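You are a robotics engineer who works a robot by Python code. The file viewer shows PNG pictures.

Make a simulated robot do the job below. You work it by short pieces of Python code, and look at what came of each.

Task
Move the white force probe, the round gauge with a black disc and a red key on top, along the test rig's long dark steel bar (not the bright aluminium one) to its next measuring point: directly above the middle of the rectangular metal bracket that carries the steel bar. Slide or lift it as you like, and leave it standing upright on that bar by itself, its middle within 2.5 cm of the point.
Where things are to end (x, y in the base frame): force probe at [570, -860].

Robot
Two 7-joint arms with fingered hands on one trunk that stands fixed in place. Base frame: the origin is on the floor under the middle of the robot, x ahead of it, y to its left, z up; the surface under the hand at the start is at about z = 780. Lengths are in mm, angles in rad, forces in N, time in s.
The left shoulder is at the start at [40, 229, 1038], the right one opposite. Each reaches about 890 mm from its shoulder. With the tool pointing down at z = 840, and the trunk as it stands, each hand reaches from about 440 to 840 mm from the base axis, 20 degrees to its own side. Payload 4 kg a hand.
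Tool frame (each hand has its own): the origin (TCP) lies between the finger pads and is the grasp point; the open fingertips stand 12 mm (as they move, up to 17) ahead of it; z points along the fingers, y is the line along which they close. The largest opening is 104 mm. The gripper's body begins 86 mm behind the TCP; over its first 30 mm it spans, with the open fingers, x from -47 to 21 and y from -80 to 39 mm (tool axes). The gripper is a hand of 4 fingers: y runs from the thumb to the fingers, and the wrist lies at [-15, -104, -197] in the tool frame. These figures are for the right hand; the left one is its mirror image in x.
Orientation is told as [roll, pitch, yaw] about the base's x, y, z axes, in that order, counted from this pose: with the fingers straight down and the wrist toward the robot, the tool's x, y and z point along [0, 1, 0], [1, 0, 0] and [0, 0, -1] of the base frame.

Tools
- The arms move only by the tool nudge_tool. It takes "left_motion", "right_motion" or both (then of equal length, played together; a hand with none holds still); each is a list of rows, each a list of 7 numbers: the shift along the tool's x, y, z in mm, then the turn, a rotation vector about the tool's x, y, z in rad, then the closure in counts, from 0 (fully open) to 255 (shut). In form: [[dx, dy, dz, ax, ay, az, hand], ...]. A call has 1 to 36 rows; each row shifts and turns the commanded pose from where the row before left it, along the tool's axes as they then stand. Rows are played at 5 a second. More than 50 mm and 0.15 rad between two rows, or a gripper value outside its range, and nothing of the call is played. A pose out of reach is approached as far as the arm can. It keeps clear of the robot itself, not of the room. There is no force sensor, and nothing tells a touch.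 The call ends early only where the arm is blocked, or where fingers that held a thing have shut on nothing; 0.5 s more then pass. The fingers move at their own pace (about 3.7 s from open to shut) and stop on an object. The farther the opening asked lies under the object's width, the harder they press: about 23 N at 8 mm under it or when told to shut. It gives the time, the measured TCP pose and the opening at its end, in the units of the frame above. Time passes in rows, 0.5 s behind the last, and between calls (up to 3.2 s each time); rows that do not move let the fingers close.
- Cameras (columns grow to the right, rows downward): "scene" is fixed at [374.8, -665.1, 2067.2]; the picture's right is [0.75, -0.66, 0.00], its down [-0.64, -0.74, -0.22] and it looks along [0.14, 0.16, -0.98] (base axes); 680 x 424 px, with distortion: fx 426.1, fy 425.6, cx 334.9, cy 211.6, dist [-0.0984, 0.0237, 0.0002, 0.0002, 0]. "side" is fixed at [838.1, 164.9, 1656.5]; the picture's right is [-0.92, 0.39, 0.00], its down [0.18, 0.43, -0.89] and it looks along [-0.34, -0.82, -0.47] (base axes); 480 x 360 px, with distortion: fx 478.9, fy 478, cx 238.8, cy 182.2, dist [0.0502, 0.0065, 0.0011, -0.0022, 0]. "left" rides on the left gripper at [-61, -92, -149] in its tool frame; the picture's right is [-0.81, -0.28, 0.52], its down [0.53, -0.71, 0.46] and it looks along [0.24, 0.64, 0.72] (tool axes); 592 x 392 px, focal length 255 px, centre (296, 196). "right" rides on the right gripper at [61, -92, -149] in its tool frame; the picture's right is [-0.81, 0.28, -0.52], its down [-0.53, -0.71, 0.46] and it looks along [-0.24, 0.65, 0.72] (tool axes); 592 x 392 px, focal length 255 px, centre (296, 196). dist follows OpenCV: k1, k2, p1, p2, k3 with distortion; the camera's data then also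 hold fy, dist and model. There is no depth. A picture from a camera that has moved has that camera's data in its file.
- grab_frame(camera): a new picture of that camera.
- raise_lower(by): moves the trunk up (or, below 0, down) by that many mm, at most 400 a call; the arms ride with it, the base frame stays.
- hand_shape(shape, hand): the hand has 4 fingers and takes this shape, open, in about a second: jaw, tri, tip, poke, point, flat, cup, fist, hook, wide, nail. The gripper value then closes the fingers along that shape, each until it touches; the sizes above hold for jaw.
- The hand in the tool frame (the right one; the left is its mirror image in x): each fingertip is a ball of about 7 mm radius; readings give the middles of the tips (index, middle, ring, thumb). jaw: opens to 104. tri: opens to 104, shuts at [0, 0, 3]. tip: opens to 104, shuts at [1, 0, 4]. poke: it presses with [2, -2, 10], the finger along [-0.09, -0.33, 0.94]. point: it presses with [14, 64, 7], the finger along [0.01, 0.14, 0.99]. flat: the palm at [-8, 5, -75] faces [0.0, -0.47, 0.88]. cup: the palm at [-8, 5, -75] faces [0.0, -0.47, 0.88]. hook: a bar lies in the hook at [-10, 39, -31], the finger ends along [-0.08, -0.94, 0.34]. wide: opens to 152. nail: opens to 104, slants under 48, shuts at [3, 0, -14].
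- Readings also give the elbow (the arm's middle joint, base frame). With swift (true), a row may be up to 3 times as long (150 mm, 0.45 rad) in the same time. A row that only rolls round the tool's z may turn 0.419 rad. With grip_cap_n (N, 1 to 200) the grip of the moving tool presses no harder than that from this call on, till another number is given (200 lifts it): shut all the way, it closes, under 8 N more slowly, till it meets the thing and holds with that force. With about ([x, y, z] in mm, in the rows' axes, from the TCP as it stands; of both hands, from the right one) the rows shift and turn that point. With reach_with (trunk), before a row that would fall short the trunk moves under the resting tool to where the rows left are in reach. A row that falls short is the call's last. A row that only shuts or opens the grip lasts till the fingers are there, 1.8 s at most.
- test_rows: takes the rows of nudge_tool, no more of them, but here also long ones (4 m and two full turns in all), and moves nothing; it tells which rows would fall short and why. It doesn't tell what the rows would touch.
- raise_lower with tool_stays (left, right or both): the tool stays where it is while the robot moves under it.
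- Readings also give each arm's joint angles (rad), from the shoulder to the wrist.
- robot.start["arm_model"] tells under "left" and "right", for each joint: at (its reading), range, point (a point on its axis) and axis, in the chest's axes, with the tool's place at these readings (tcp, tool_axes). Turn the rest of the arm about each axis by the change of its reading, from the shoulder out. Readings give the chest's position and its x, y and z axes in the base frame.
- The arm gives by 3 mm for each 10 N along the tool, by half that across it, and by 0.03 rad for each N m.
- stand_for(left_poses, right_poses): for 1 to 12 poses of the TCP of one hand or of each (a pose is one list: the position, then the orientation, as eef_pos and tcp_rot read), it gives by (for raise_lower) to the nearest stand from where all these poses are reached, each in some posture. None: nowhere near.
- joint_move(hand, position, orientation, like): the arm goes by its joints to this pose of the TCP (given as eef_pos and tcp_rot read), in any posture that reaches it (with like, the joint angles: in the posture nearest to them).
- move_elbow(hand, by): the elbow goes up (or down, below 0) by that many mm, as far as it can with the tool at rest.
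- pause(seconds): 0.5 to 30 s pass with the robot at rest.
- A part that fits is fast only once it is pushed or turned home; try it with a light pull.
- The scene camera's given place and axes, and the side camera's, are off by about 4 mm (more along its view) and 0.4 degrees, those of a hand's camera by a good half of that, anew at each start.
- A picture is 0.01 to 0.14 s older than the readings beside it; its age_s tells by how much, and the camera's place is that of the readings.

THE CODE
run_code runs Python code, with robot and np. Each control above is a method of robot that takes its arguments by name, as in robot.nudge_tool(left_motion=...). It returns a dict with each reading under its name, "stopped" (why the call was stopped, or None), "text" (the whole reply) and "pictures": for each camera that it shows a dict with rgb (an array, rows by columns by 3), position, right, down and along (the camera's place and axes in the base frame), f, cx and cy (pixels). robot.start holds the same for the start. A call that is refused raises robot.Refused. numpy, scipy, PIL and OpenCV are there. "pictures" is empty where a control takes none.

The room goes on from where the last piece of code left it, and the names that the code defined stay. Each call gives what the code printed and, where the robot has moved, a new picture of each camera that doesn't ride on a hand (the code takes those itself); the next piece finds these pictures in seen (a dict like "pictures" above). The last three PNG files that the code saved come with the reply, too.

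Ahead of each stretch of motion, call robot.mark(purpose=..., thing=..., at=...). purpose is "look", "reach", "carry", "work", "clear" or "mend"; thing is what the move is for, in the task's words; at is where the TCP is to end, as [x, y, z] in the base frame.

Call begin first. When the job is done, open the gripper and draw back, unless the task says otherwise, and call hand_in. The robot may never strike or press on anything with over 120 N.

Request:
begin()

```text
The code runs in /workdir/runs/start0.
time: 0.0
left_eef_pos: [380.9, -50.7, 1265.2]
left_tcp_rot: [0.003, -0.001, 0.001]
left_gripper_width: 103.6
left_shape: jaw
left_fingertips: [[-6.3, 58.0, 3.8], [10.8, 58.8, 3.6], [28.0, 59.0, 0.3], [-0.1, -59.3, 2.0]]
left_joint angles: [2.454, 0.119, -1.253, 1.381, 1.737, -1.946, 1.33]
left_elbow: [251.9, 242.1, 1310.0]
right_eef_pos: [326.2, -489.1, 1230.3]
right_tcp_rot: [-0.002, 0.003, 0.0]
right_gripper_width: 103.7
right_shape: jaw
right_fingertips: [[6.4, 57.8, 2.6], [-11.5, 59.1, 3.8], [-27.7, 58.8, -0.3], [-0.4, -59.3, 2.3]]
right_joint angles: [0.476, 2.039, 0.356, 1.59, 2.037, -1.7, 0.176]
right_elbow: [-9.7, -533.7, 1198.7]
trunk travel left (down, up): [-243.0, 264.0]
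chest position: [13.8, 0.4, 1038.1]
chest axes: [[0.9999, 0.0002, -0.0132], [-0.0002, 1.0, 0.0], [0.0132, 0.0, 0.9999]]
at 0 s; pictures: scene, side
```

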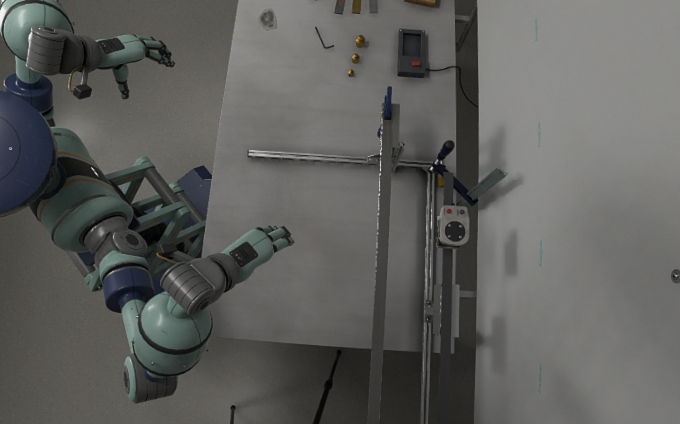

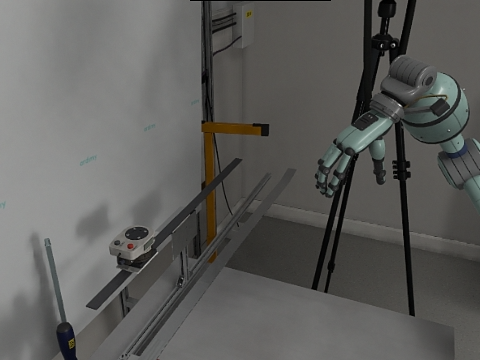

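```python
from PIL import Image
import cv2, json
print(robot.start.keys())
P=robot.start['pictures']
for k,v in P.items():
    print(k,{a:(b if a!='rgb' else b.shape) for a,b in v.items()})
def crop(p,box,s,name):
    im=Image.fromarray(p['rgb']).crop(box)
    im=im.resize((im.width*s,im.height*s),Image.BICUBIC); im.save(name)
crop(P['scene'],(390,170,510,370),6,'a.png')
crop(P['side'],(70,140,270,360),5,'b.png')
r=robot.grab_frame(camera='right')
print(r['text'])
pr=r['pictures']['right']
crop(pr,(0,0,592,392),2,'c.png')
print(robot.start['arm_model'])
```

```text
dict_keys(['stopped', 'text', 'time', 'left_eef_pos', 'left_tcp_rot', 'left_gripper_width', 'left_shape', 'left_fingertips', 'left_joint angles', 'left_elbow', 'right_eef_pos', 'right_tcp_rot', 'right_gripper_width', 'right_shape', 'right_fingertips', 'right_joint angles', 'right_elbow', 'trunk travel left (down, up)', 'chest position', 'chest axes', 'pictures', 'arm_model'])
scene {'position': array([ 374.8, -665.1, 2067.2]), 'right': array([ 0.7543, -0.6565,  0.    ]), 'down': array([-0.6411, -0.7366, -0.2155]), 'along': array([ 0.1415,  0.1625, -0.9765]), 'f': 426.1, 'cx': 334.9, 'cy': 211.6, 'fy': 425.6, 'dist': array([-0.0984,  0.0237,  0.0002,  0.0002,  0.    ]), 'model': 'radial', 'age_s': 0.028, 'rgb': (424, 680, 3)}
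right {'position': array([ 232.6, -426.8, 1379.3]), 'right': array([ 0.2767, -0.8094,  0.5181]), 'down': array([-0.7134, -0.5341, -0.4536]), 'along': array([ 0.6438, -0.2441, -0.7251]), 'f': 255.2, 'cx': 296.0, 'cy': 196.0, 'age_s': 0.045, 'rgb': (392, 592, 3)}
left {'position': array([ 288.9, -113. , 1413.6]), 'right': array([-0.2754, -0.8098, -0.5182]), 'down': array([-0.7127,  0.5337, -0.4552]), 'along': array([ 0.6451,  0.244 , -0.724 ]), 'f': 255.2, 'cx': 296.0, 'cy': 196.0, 'age_s': 0.038, 'rgb': (392, 592, 3)}
side {'position': array([ 838.1,  164.9, 1656.5]), 'right': array([-0.9213,  0.3889,  0.    ]), 'down': array([ 0.1811,  0.4289, -0.885 ]), 'along': array([-0.3442, -0.8153, -0.4656]), 'f': 478.9, 'cx': 238.8, 'cy': 182.2, 'fy': 478.0, 'dist': array([ 0.0502,  0.0065,  0.0011, -0.0022,  0.    ]), 'model': 'radial', 'age_s': 0.04, 'rgb': (360, 480, 3)}
taken
{'left': {'at': [2.45393, 0.11781, -1.2535, 1.38125, 1.73748, -1.94552, 1.33064], 'range': [[-1.15192, 2.96706], [-0.40143, 2.56563], [-2.56563, 2.56563], [0.03491, 2.51327], [-2.86234, 2.86234], [-2.00713, 2.00713], [-3.00197, 3.00197]], 'point': [[26.3, 158.0, 0.7], [26.3, 228.9, 0.7], [90.4, 241.1, 80.9], [234.6, 240.8, 276.5], [248.7, 158.4, 340.8], [237.1, -35.6, 431.6], [271.4, -35.6, 388.6]], 'axis': [[0.0, -1.0, 0.0], [-0.781, 0.0, 0.6245], [-0.6202, -0.1176, -0.7756], [0.7649, -0.3099, -0.5646], [0.054, 0.9044, -0.4233], [-0.7598, -0.2378, -0.6051], [-0.6227, -0.0013, 0.7824]], 'slides': [False, False, False, False, False, False, False], 'tcp': [346.8, -50.3, 237.2], 'tool_axes': [[-0.0008, 1.0, 0.001], [0.9996, 0.0007, 0.0264], [0.0264, 0.0011, -0.9996]]}, 'right': {'at': [0.47665, 2.03872, 0.3557, 1.58999, 2.0368, -1.69925, 0.17558], 'range': [[-1.15192, 2.96706], [-0.40143, 2.56563], [-2.56563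, 2.56563], [0.03491, 2.51327], [-2.86234, 2.86234], [-2.00713, 2.00713], [-3.00197, 3.00197]], 'point': [[26.3, -157.9, 0.7], [26.3, -228.9, 0.7], [4.3, -321.1, 41.9], [-26.1, -531.6, 159.6], [37.0, -541.0, 243.6], [183.9, -503.7, 395.3], [218.1, -503.7, 352.3]], 'axis': [[0.0, -1.0, 0.0], [-0.8824, 0.0, -0.4705], [-0.2122, -0.8925, 0.398], [-0.7009, 0.4228, 0.5744], [0.6849, 0.1741, 0.7076], [0.137, -0.9845, 0.1097], [0.622, -0.0007, -0.783]], 'slides': [False, False, False, False, False, False, False], 'tcp': [293.3, -488.9, 200.8], 'tool_axes': [[-0.0003, 1.0, -0.0011], [0.9997, 0.0003, 0.0255], [0.0255, -0.0011, -0.9997]]}}
at 0 s; pictures: a.png, b.png, c.png
```

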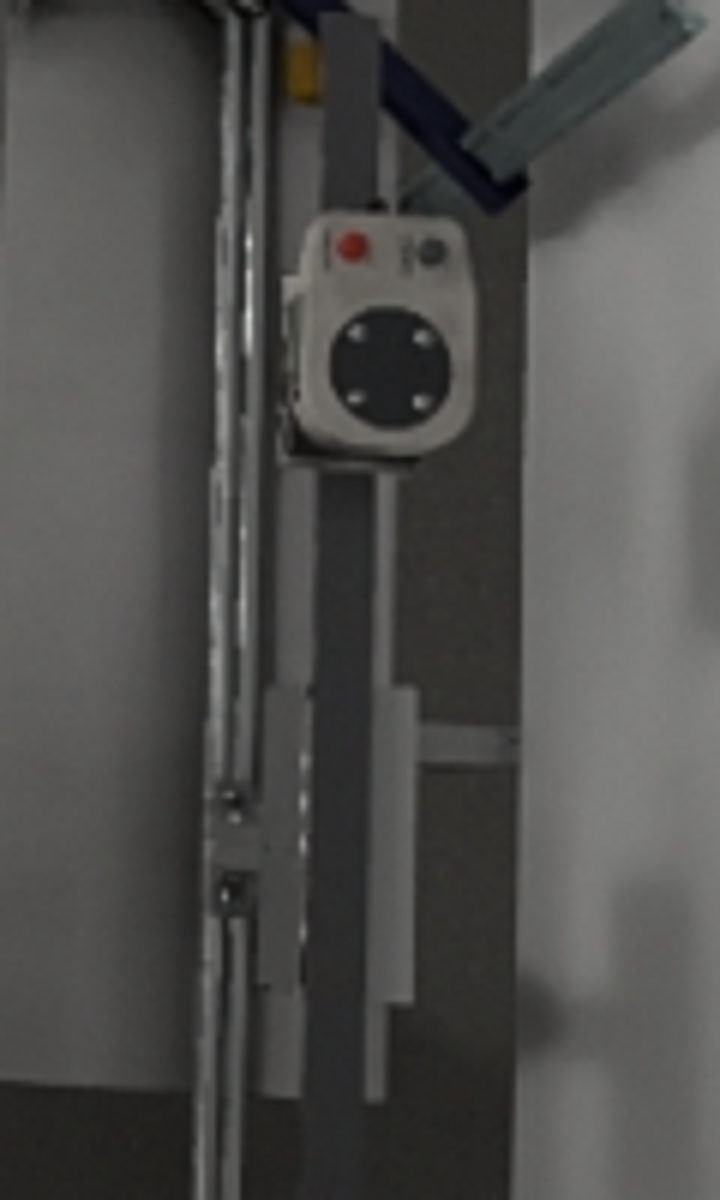

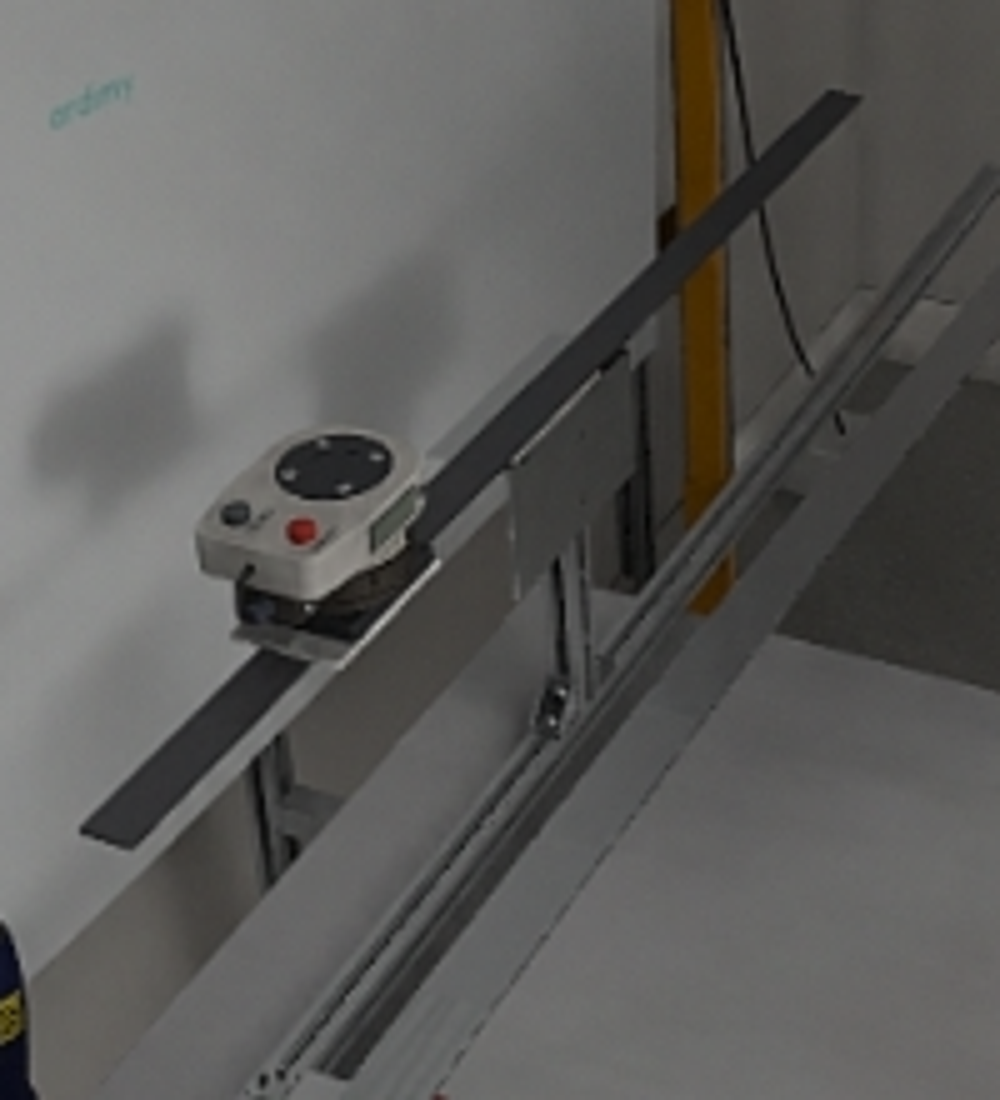

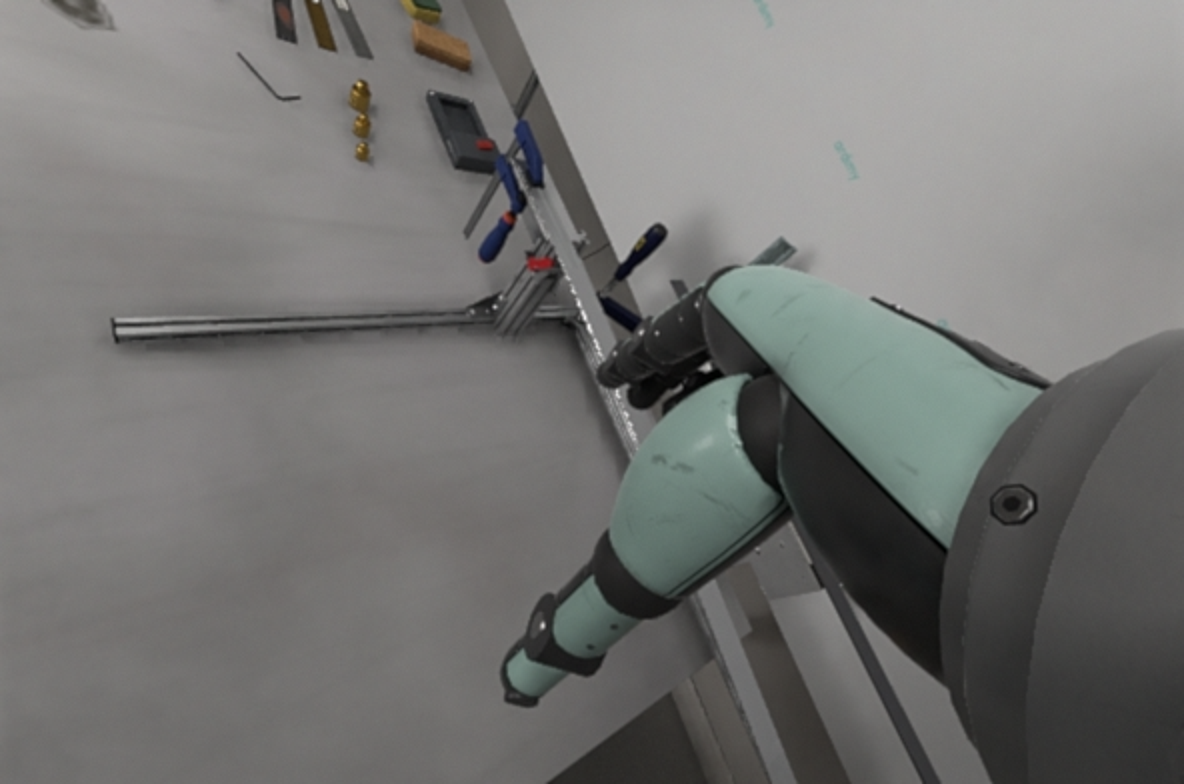

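```python
def K(p): return np.array([[p['f'],0,p['cx']],[0,p.get('fy',p['f']),p['cy']],[0,0,1.]])
def Rm(p): return np.array([p['right'],p['down'],p['along']],float)
def ray(p,uv):
    d=np.array(p.get('dist',np.zeros(5)),float)
    x=cv2.undistortPointsIter(np.array([[uv]],float),K(p),d,None,None,(3,50,1e-9))[0,0]
    v=Rm(p).T@np.array([x[0],x[1],1]); return np.array(p['position'],float),v/np.linalg.norm(v)
def proj(p,X):
    X=np.atleast_2d(np.array(X,float)); c=(X-p['position'])@Rm(p).T
    d=np.array(p.get('dist',np.zeros(5)),float)
    return cv2.projectPoints(c,np.zeros(3),np.zeros(3),K(p),d)[0][:,0]
def tri(obs):
    A=np.zeros((3,3));b=np.zeros(3)
    for p,uv in obs:
        o,v=ray(p,uv);M=np.eye(3)-np.outer(v,v);A+=M;b+=M@o
    X=np.linalg.solve(A,b)
    return X,[np.round(proj(p,X)[0]-uv,1) for p,uv in obs]
def onz(p,uv,z):
    o,v=ray(p,uv);return o+v*(z-o[2])/v[2]
def sc(x,y): return np.array([390+(x+.5)/6-.5,170+(y+.5)/6-.5])
def sd(x,y): return np.array([70+(x+.5)/5-.5,140+(y+.5)/5-.5])
np.set_printoptions(precision=1,suppress=True)
for n,a,b in [('red',(352,246),(301,529)),('grey',(432,251),(235,513)),('disc',(391,367),(333,466)),('barend R',(324,13),(134,847)),('barend L',(378,15),(81,830)),('plate near robot',(283,277),(338,668)),('plate far robot',(281,462),(438,562)),('brk near',(309,688),(513,467)),('brk far',(303,990),(628,350))]:
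    print(n,*tri([(P['scene'],sc(*a)),(P['side'],sd(*b))]))
def cropg(p,box,s,name,g=0.7):
    a=(255*(p['rgb']/255.)**g).astype(np.uint8)
    im=Image.fromarray(a).crop(box)
    im=im.resize((im.width*s,im.height*s),Image.LANCZOS); im.save(name)
cropg(P['scene'],(425,190,485,260),14,'a.png')
cropg(P['side'],(100,215,175,285),14,'b.png')
cropg(P['left'],(0,0,592,392),2,'c.png')
```

```text
red [ 725.9 -677.2 1077.2] [array([ 0.4, -0.2]), array([0.5, 0.1])]
grey [ 748.9 -699.9 1077.1] [array([ 0.4, -0.1]), array([0.4, 0.1])]
disc [ 703.7 -722.7 1074.7] [array([ 0.3, -0.1]), array([0.3, 0.1])]
barend R [ 813.9 -595.  1007.2] [array([ 0.1, -0.1]), array([0.2, 0.1])]
barend L [ 831.1 -611.4 1008.3] [array([ 0.2, -0.1]), array([0.3, 0.1])]
plate near robot [ 718.5 -668.4 1009.2] [array([ 0.6, -0.2]), array([0.7, 0.2])]
plate far robot [ 661.8 -724.7 1010.4] [array([ 0.3, -0.1]), array([0.4, 0.1])]
brk near [ 606.9 -801.2 1000.5] [array([-0.,  0.]), array([-0.1,  0. ])]
brk far [ 520.3 -888.3  998.8] [array([-0.4,  0.1]), array([-0.4, -0. ])]
at 0 s; pictures: a.png, b.png, c.png
```

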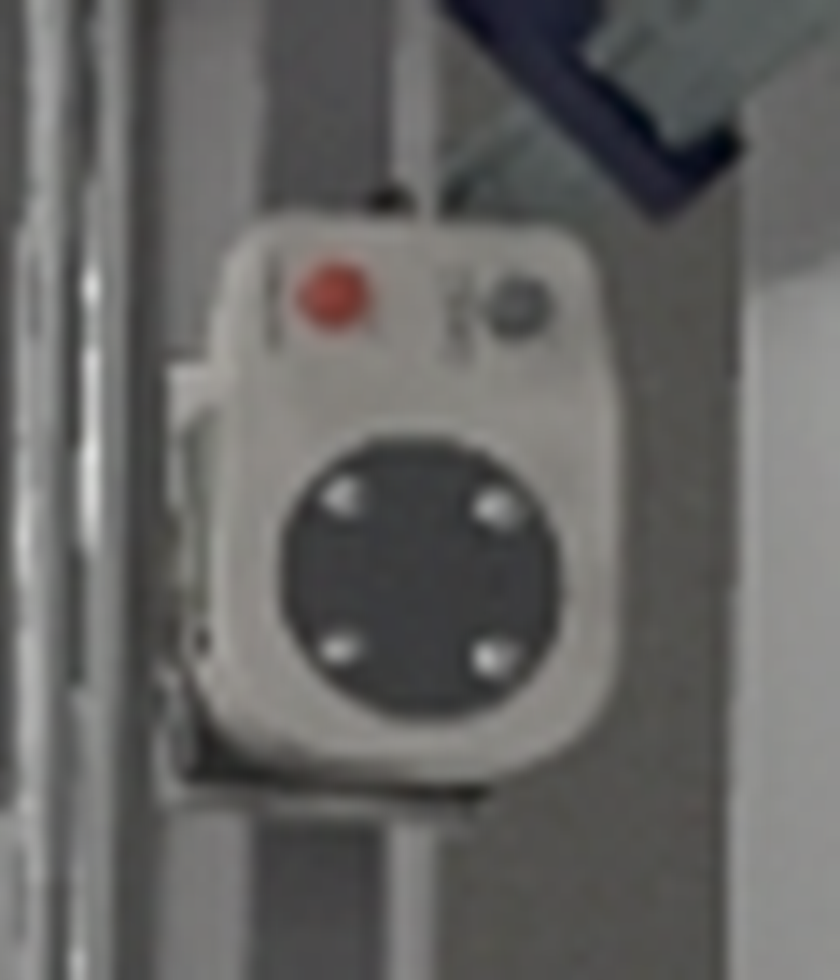

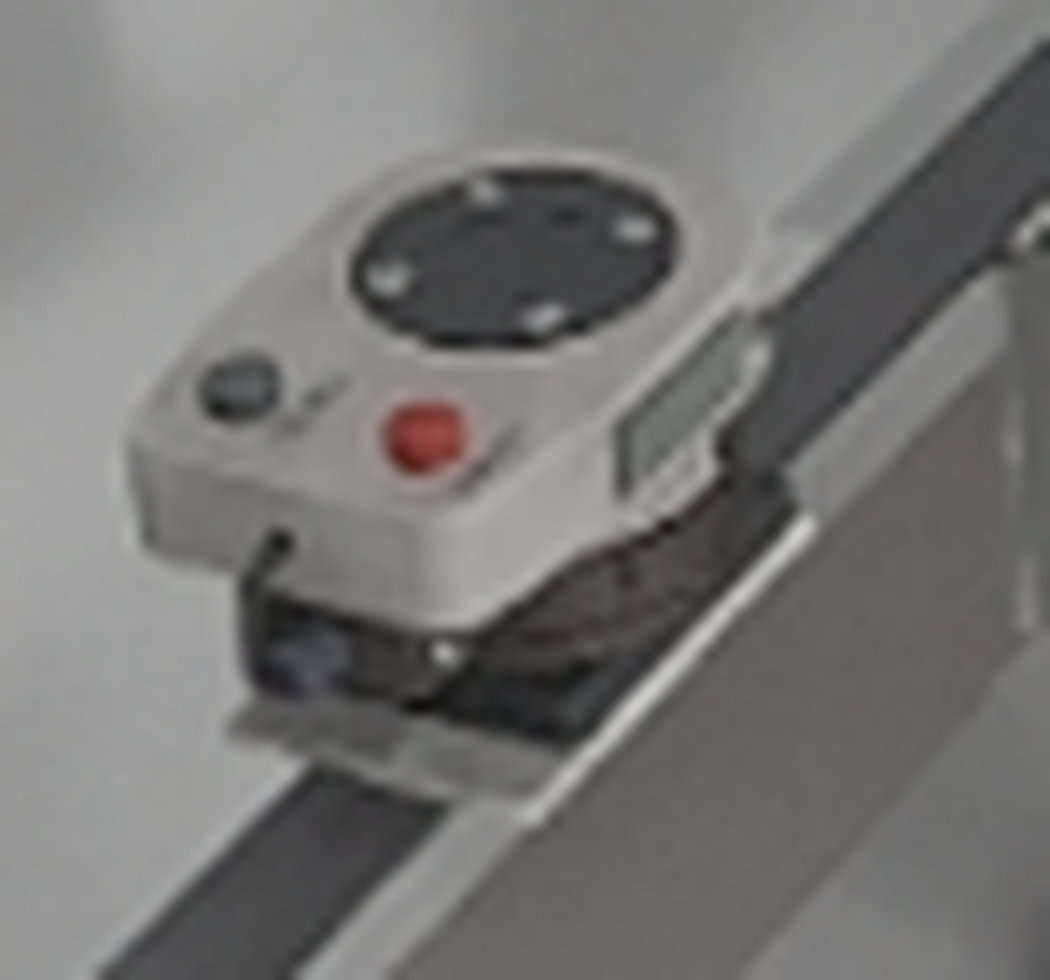

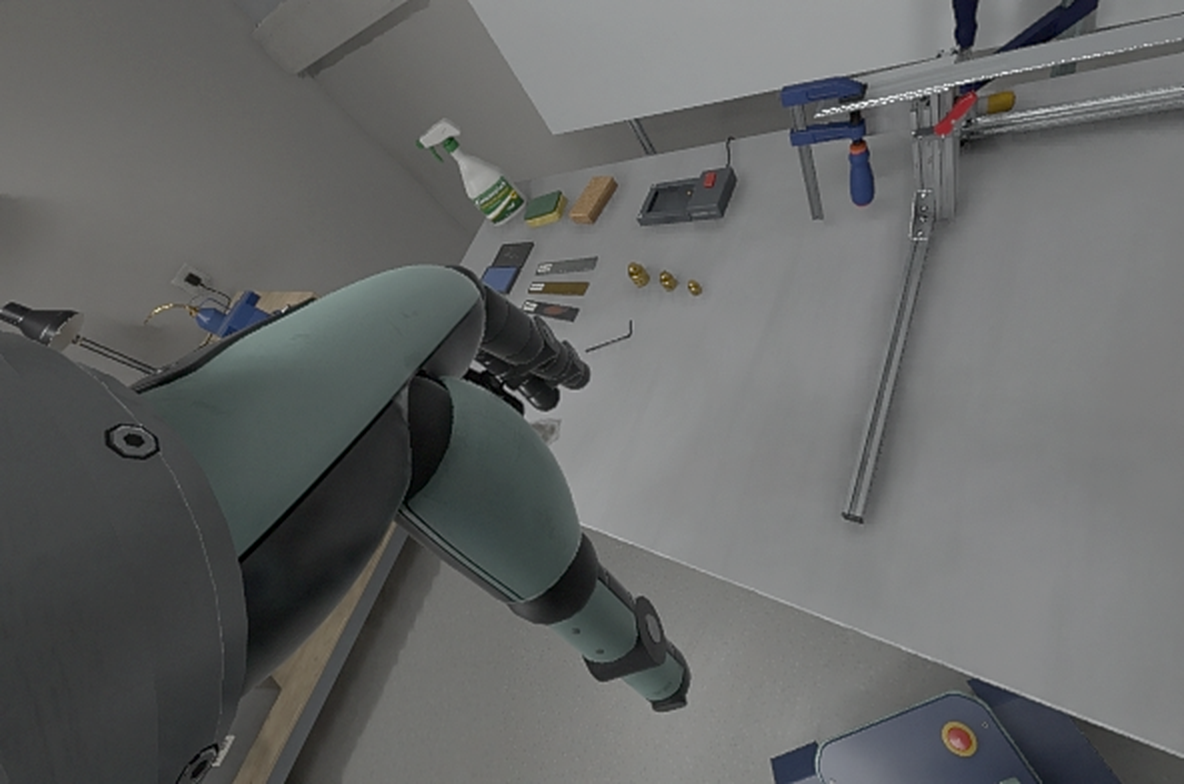

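```python
cropg(P['scene'],(340,70,540,424),4,'a.png')
cropg(P['side'],(20,110,320,360),4,'b.png')
# bar line
pts=[onz(P['scene'],sc(*a),1008) for a in [(324,13),(378,15),(318,480),(374,480),(305,1090),(365,1090)]]
for p in pts: print(p)
pts=[onz(P['side'],sd(*a),1008) for a in [(134,847),(81,830),(863,97),(829,90)]]
for p in pts: print(p)
from scipy.spatial.transform import Rotation as Rot
AM=robot.start['arm_model']['right']
def fk(q):
    R=np.eye(3);t=np.zeros(3);pts=[]
    for i in range(7):
        a=np.array(AM['axis'][i]);a=a/np.linalg.norm(a);p=np.array(AM['point'][i])
        pts.append(R@p+t)
        Ri=Rot.from_rotvec(a*(q[i]-AM['at'][i])).as_matrix()
        t=R@(p-Ri@p)+t;R=R@Ri
    return R@np.array(AM['tcp'])+t,R@np.array(AM['tool_axes']).T,np.array(pts)
for e in [0.035,0.1,0.2,0.3,0.4,0.5,0.6,0.8,1.0]:
    q=list(AM['at']);q[3]=e
    _,_,pp=fk(q);print(e,np.linalg.norm(pp[5]-pp[1]))
```

```text
[ 813.2 -594.9 1008. ]
[ 830.7 -611.2 1008. ]
[ 668.2 -740.3 1008. ]
[ 686. -756. 1008.]
[ 493.6 -916.1 1008. ]
[ 511.7 -932.4 1008. ]
[ 814.2 -594.3 1008. ]
[ 831.5 -612.1 1008. ]
[  286.4 -1113.8  1008. ]
[  302.4 -1132.1  1008. ]
0.035 660.9363284703504
0.1 662.1899584419886
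0.2 662.7553525514431
0.3 661.667367039056
0.4 658.9287369596234
0.5 654.5463473350471
0.6 648.5312170617115
0.8 631.6673160330333
1.0 608.506653415731
at 0 s; pictures: a.png, b.png
```

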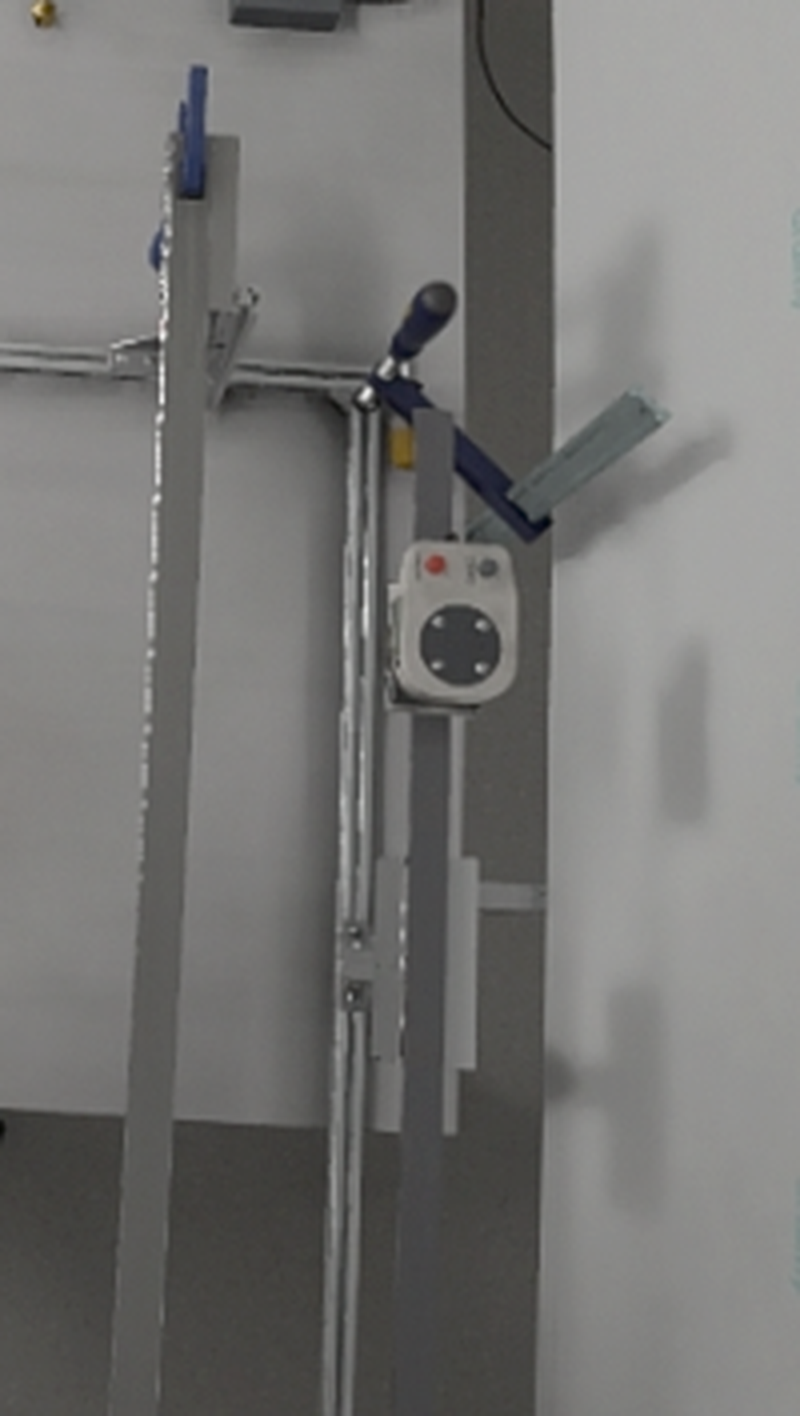

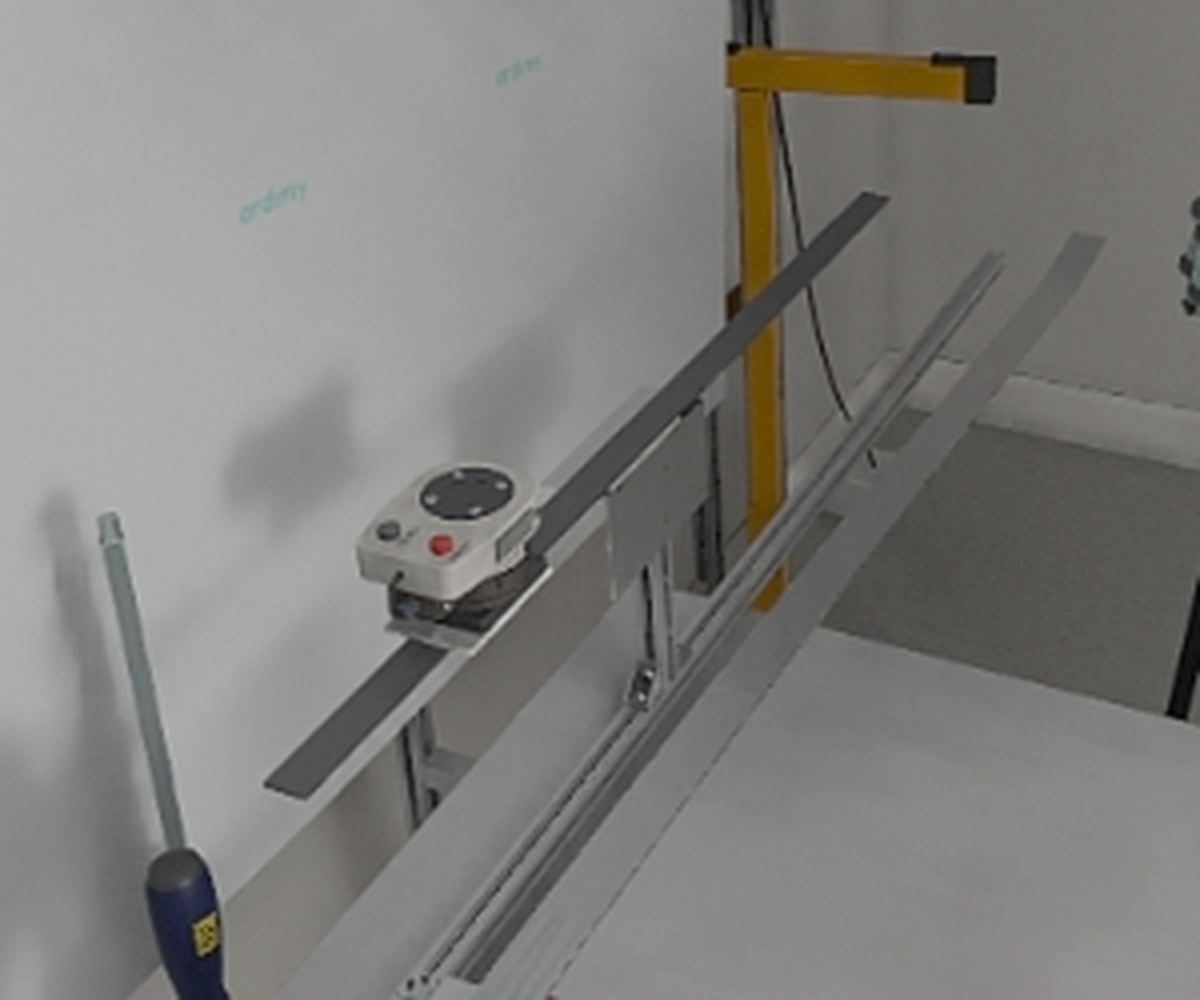

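```python
U=np.array([-319.4,-321.2,0]);U/=np.linalg.norm(U);V=np.array([-U[1],U[0],0]);Z=np.array([0,0,1.])
O=np.array([822,-603,0.]);O=O+U*((np.array([703.7,-722.7,0])-O)@U)
print(U.round(4).tolist(),V.round(4).tolist(),O)
B=np.array([U,V,Z])
def rig(X): return (np.array(X)-O)@B.T
def base(r): return O+np.array(r)@B
def c2(box,s): return lambda x,y: np.array([box[0]+(x+.5)/s-.5,box[1]+(y+.5)/s-.5])
A4=c2((340,70),4);B4=c2((20,110),4);H2=c2((0,0),2)
S,D=P['scene'],P['side']
def T(n,obs):
    X,e=tri(obs);print(n,rig(X),e)
T('clamp bar top',[(S,A4(650,405)),(D,B4(108,515)),(pr,H2(788,243))])
T('clamp handle top',[(S,A4(437,298)),(D,B4(175,865)),(pr,H2(659,229))])
T('logo',[(S,(541,252)),(D,B4(273,200))])
T('logo2',[(S,(540.5,377)),(D,B4(520,70))])
T('blue clamp end',[(S,A4(199,68)),(pr,H2(521,122)),(P['left'],H2(782,90))])
T('blue clamp jaw',[(S,A4(195,195)),(pr,H2(538,184)),(P['left'],H2(864,88))])
print('target',rig([570,-860,1008]),'shoulder',rig([40,-229,1038]),'tcp',rig(robot.start['right_eef_pos']))
print(rig([606.9,-801.2,1000.5]),rig([520.3,-888.3,998.8]))
for z in [960,980,1000,1020]:
    print(z,'alu',rig(onz(S,A4(197,600),z)),rig(onz(S,A4(160,1400),z)),rig(onz(D,B4(1073,234),z)),rig(onz(D,B4(1106,239),z)),rig(onz(D,B4(585,960),z)),rig(onz(S,A4(151,600),z)))
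A14=c2((425,190),14);B14=c2((100,215),14)
print('outline top')
for a in [(245,220),(580,230),(605,290),(622,400),(620,660),(590,730),(520,770),(420,780),(300,745),(225,680),(212,600),(220,380),(222,280),(280,575),(563,578),(420,435),(420,720)]:
    print(a,rig(onz(S,A14(*a),1073)))
for a in [(130,425),(420,515),(470,505),(620,400),(745,270),(750,215),(690,165),(540,140),(400,165),(240,285)]:
    print(a,rig(onz(D,B14(*a),1073)))
print('plate')
for a in [(225,728),(535,815),(812,520)]:
    print(a,rig(onz(D,B14(*a),1010)))
for a in [(172,368),(160,795),(480,808)]:
    print(a,rig(onz(S,A14(*a),1010)))
def onplane(p,uv,ax,val):
    o,v=ray(p,uv);o=rig(o);v=B@v;return o+v*(val-o[ax])/v[ax]
print('front face')
for a in [(135,430),(145,550),(420,515),(430,628),(280,540),(255,690),(400,705)]:
    print(a,onplane(D,B14(*a),0,-62))
print('near face')
for a in [(620,420),(622,500),(745,310),(750,385),(640,530),(720,470),(765,345),(560,555),(480,615)]:
    print(a,onplane(D,B14(*a),1,-35))
```

```text
[-0.7051, -0.7091, 0.0] [0.7091, -0.7051, 0.0] [ 703.3 -722.3    0. ]
clamp bar top [-141.7  102.5 1119.7] [array([0.7, 0.3]), array([1.5, 2.4]), array([ 1.6, -1.1])]
clamp handle top [-239.7    0.3 1021.7] [array([0.7, 0.4]), array([1.6, 1.6]), array([ 0.8, -0.8])]
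logo [  57.8  149.7 1198.7] [array([-0.1,  0.1]), array([-0.1, -0. ])]
logo2 [ 311.5  148.2 1186.4] [array([-1. ,  0.3]), array([-0.7, -0.2])]
blue clamp end [-388.3 -164.8 1028.6] [array([-0.1,  1.3]), array([ 1.3, -1.4]), array([-0.9,  1.7])]
blue clamp jaw [-305.4 -163.3 1008. ] [array([-0.4,  1. ]), array([ 1.3, -0.6]), array([-1.4,  1.2])]
target [ 191.6    2.5 1008. ] shoulder [ 117.9 -818.2 1038. ] tcp [ 100.5 -431.9 1230.3]
[ 123.9  -12.8 1000.5] [246.7 -12.8 998.8]
960 alu [ -40.4 -145.1  960. ] [ 462.4 -145.2  960. ] [ 657.4 -148.3  960. ] [ 658.6 -176.2  960. ] [-170.2 -160.4  960. ] [ -38.4 -175.6  960. ]
980 alu [ -36.2 -147.4  980. ] [ 457.5 -147.6  980. ] [ 617.8 -159.3  980. ] [ 618.9 -186.4  980. ] [-186.1 -171.   980. ] [ -34.3 -177.4  980. ]
1000 alu [ -32.1 -149.7 1000. ] [ 452.6 -149.9 1000. ] [ 578.1 -170.3 1000. ] [ 579.2 -196.6 1000. ] [-202.  -181.6 1000. ] [ -30.1 -179.1 1000. ]
1020 alu [ -27.9 -152.  1020. ] [ 447.7 -152.2 1020. ] [ 538.4 -181.2 1020. ] [ 539.5 -206.7 1020. ] [-217.9 -192.2 1020. ] [ -26.  -180.9 1020. ]
outline top
(245, 220) [ -60.7  -31.  1073. ]
(580, 230) [ -62.8   27.5 1073. ]
(605, 290) [ -52.5   31.9 1073. ]
(622, 400) [ -33.2   34.8 1073. ]
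(620, 660) [  12.1   34.5 1073. ]
(590, 730) [  24.5   29.3 1073. ]
(520, 770) [  32.1   17.3 1073. ]
(420, 780) [  34.9    0.2 1073. ]
(300, 745) [  30.2  -20.4 1073. ]
(225, 680) [  19.8  -33.4 1073. ]
(212, 600) [   6.2  -35.8 1073. ]
(220, 380) [ -32.1  -35.  1073. ]
(222, 280) [ -49.8  -34.9 1073. ]
(280, 575) [   1.1  -24.2 1073. ]
(563, 578) [  -1.5   24.6 1073. ]
(420, 435) [ -24.8   -0.3 1073. ]
(420, 720) [  24.6    0.1 1073. ]
(130, 425) [ -57.4   30.7 1073. ]
(420, 515) [ -60.9  -22.  1073. ]
(470, 505) [ -56.1  -27.4 1073. ]
(620, 400) [ -25.2  -33.4 1073. ]
(745, 270) [  11.9  -32.6 1073. ]
(750, 215) [  25.5  -25.3 1073. ]
(690, 165) [  34.4   -9.  1073. ]
(540, 140) [  32.   17. 1073.]
(400, 165) [  17.6   33.5 1073. ]
(240, 285) [ -20.2   37.2 1073. ]
plate
(225, 728) [ -47.4   29.5 1010. ]
(535, 815) [ -48.2  -26.4 1010. ]
(812, 520) [  32.8  -26.6 1010. ]
(172, 368) [ -47.9  -28.8 1010. ]
(160, 795) [  30.6  -29.6 1010. ]
(480, 808) [  29.4   28.5 1010. ]
front face
(135, 430) [ -62.    26.  1076.3]
(145, 550) [ -62.    27.4 1054.2]
(420, 515) [ -62.   -22.8 1074. ]
(430, 628) [ -62.   -22.1 1053.4]
(280, 540) [ -62.     2.6 1062.7]
(255, 690) [ -62.    11.  1032.9]
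(400, 705) [ -62.   -15.  1037.4]
near face
(620, 420) [ -28.   -35.  1071.6]
(622, 500) [ -29.7  -35.  1058.1]
(745, 310) [   7.3  -35.  1069.1]
(750, 385) [   6.6  -35.  1055.5]
(640, 530) [ -25.9  -35.  1050.1]
(720, 470) [  -3.6  -35.  1046.3]
(765, 345) [  11.7  -35.  1059.7]
(560, 555) [ -46.4  -35.  1059.4]
(480, 615) [ -67.   -35.  1062.8]
at 0 s; pictures: none, as the robot has not moved
```

```python
cropg(D,(300,90,420,210),8,'a.png')
cropg(S,(60,20,190,110),8,'b.png')
R0=np.array([[0,1,0],[1,0,0],[0,0,-1.]]).T
def rpy2R(r): return Rot.from_euler('xyz',r).as_matrix()@R0
def R2rpy(R): return Rot.from_matrix(R@R0.T).as_euler('xyz')
def Rside(delta,pitch):
    d,p=np.radians([delta,pitch])
    y=np.array([np.cos(d),np.sin(d),0]);z=np.array([-np.sin(d)*np.cos(p),np.cos(d)*np.cos(p),-np.sin(p)])
    return B.T@np.array([np.cross(y,z),y,z]).T
def Rtop(th):
    t=np.radians(th);y=np.array([0,np.cos(t),np.sin(t)]);z=np.array([0,np.sin(t),-np.cos(t)])
    return B.T@np.array([np.cross(y,z),y,z]).T
def pose(r,R): return list(base(r))+list(R2rpy(R))
for th in [0,10,15,20,25,30]:
    r=robot.stand_for(right_poses=[pose([-10,0,1058],Rtop(th)),pose([185,0,1058],Rtop(th))]);print('top',th,r['text'])
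for d,p in [(0,0),(5,0),(10,0),(10,20),(15,20),(15,30),(15,40),(20,30),(20,40),(20,50)]:
    r=robot.stand_for(right_poses=[pose([-13,-8,1063],Rside(d,p)),pose([185,-8,1063],Rside(d,p))]);print('side',d,p,r['text'])
```

```text
top 0 by: None
top 10 by: None
top 15 by: None
top 20 by: None
top 25 by: None
top 30 by: None
side 0 0 by: None
side 5 0 by: None
side 10 0 by: None
side 10 20 by: None
side 15 20 by: 100.0
side 15 30 by: None
side 15 40 by: None
side 20 30 by: None
side 20 40 by: None
side 20 50 by: None
at 0 s; pictures: scene, side, a.png, b.png
```

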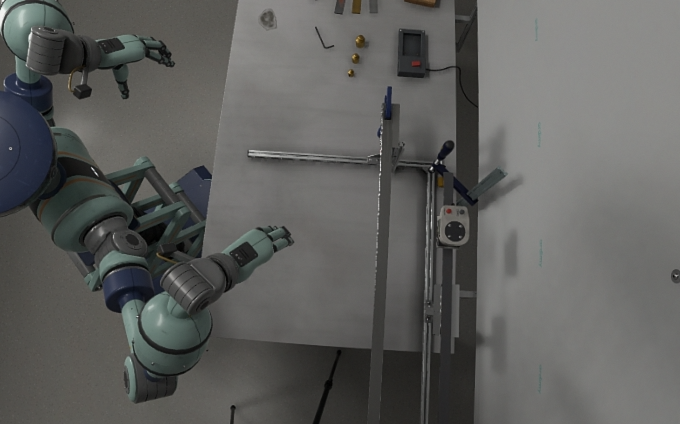

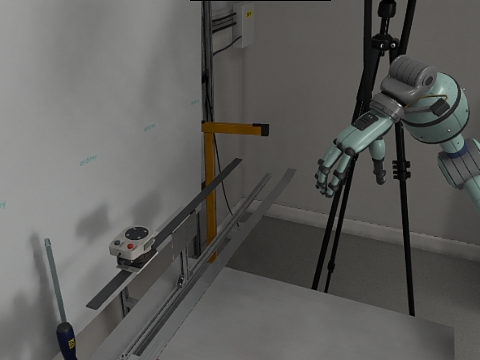

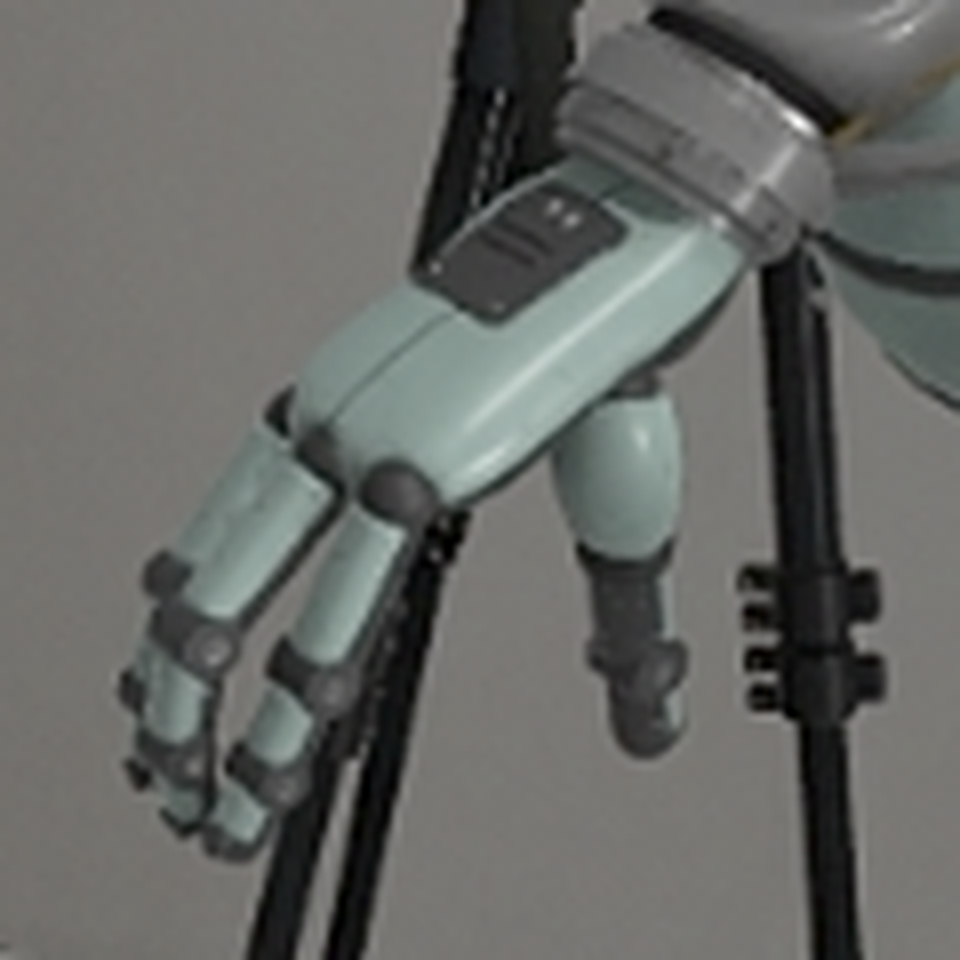

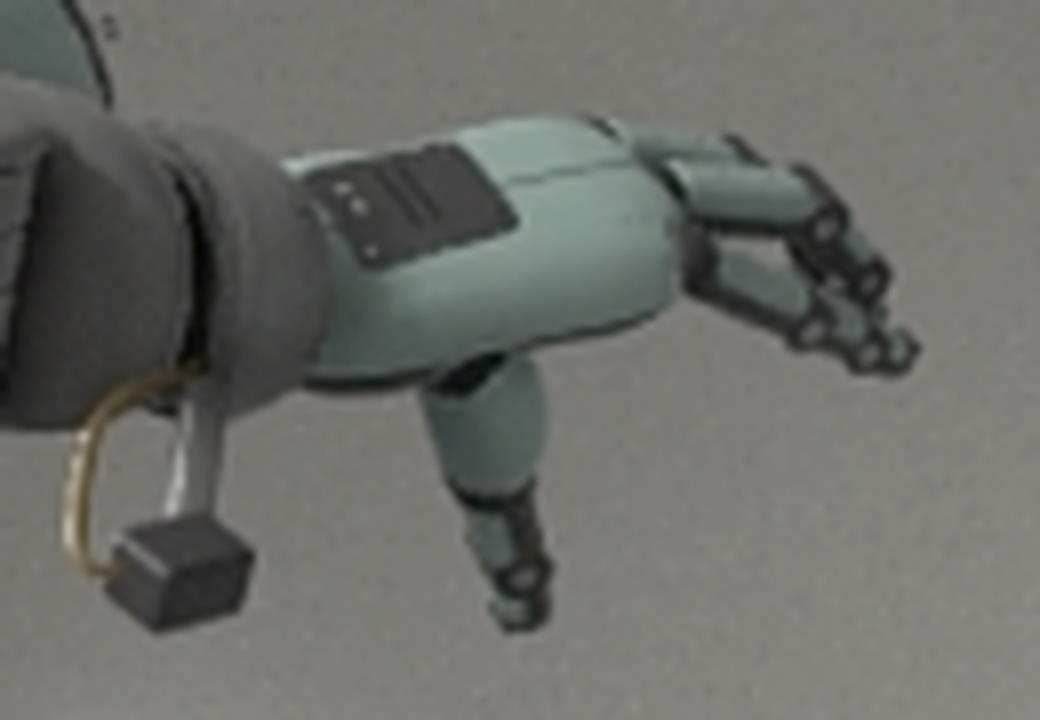

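```python
from PIL import ImageDraw
def over(p,box,s,name,pts=(),lines=(),g=0.7):
    a=(255*(p['rgb']/255.)**g).astype(np.uint8)
    im=Image.fromarray(a).crop(box);im=im.resize((im.width*s,im.height*s),Image.LANCZOS);d=ImageDraw.Draw(im)
    f=lambda X:(proj(p,X)-np.array(box[:2])+.5)*s-.5
    for X in pts:
        x,y=f(X)[0];d.ellipse([x-4,y-4,x+4,y+4],outline=(255,0,0),width=2)
    for L in lines:
        d.line([tuple(q) for q in f(L)],fill=(0,255,0),width=1)
    im.save(name)
st=robot.start
def tipsW(r,h='right'):
    return np.array(r[h+'_eef_pos'])+np.array(r[h+'_fingertips'])@rpy2R(r[h+'_tcp_rot']).T
over(D,(300,90,420,210),8,'a.png',tipsW(st))
over(S,(100,30,320,270),5,'b.png',list(tipsW(st))+list(tipsW(st,'left')))
def row_to(p0,Ra,p1,Rb,h):
    return list(Ra.T@(np.array(p1)-p0))+list(Rot.from_matrix(Ra.T@Rb).as_rotvec())+[h]
p0=np.array(st['right_eef_pos']);Rs=rpy2R(st['right_tcp_rot'])
for nm,R,r in [('top25',Rtop(25),[-10,0,1058]),('top35',Rtop(35),[-10,0,1058]),('s10,0',Rside(10,0),[-13,-8,1063]),('s15,10',Rside(15,10),[-13,-8,1063]),('s20,10',Rside(20,10),[-13,-8,1063])]:
    t=robot.test_rows(right_motion=[row_to(p0,Rs,base(r),R,0),row_to(base(r),R,base(r)+U*198,R,0)]);print(nm,t['text'])
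```

```text
top25 right hand would fall short: row 1 (row 1: joint 1 at its end (1 is at the shoulder); short by 5.0 mm and 0.0 rad; another posture of the arm reaches the last pose; with reach_with the robot looks for a place from which the rows are in reach)
right fingertips at the last pose, as now bent (base frame): [[612.0, -889.0, 1080.0], [601.0, -902.0, 1080.0], [587.0, -913.0, 1083.0], [532.0, -818.0, 1032.0]]
top35 every row is in reach
right fingertips at the last pose, as now bent (base frame): [[608.0, -886.0, 1089.0], [597.0, -899.0, 1089.0], [584.0, -909.0, 1092.0], [536.0, -822.0, 1023.0]]
s10,0 every row is in reach
right fingertips at the last pose, as now bent (base frame): [[535.0, -897.0, 1069.0], [535.0, -898.0, 1052.0], [532.0, -896.0, 1035.0], [601.0, -800.0, 1064.0]]
s15,10 every row is in reach
right fingertips at the last pose, as now bent (base frame): [[540.0, -900.0, 1069.0], [538.0, -900.0, 1052.0], [532.0, -896.0, 1036.0], [597.0, -797.0, 1063.0]]
s20,10 every row is in reach
right fingertips at the last pose, as now bent (base frame): [[545.0, -902.0, 1069.0], [543.0, -902.0, 1052.0], [537.0, -899.0, 1036.0], [592.0, -795.0, 1063.0]]
at 0 s; pictures: scene, side, a.png, b.png
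```

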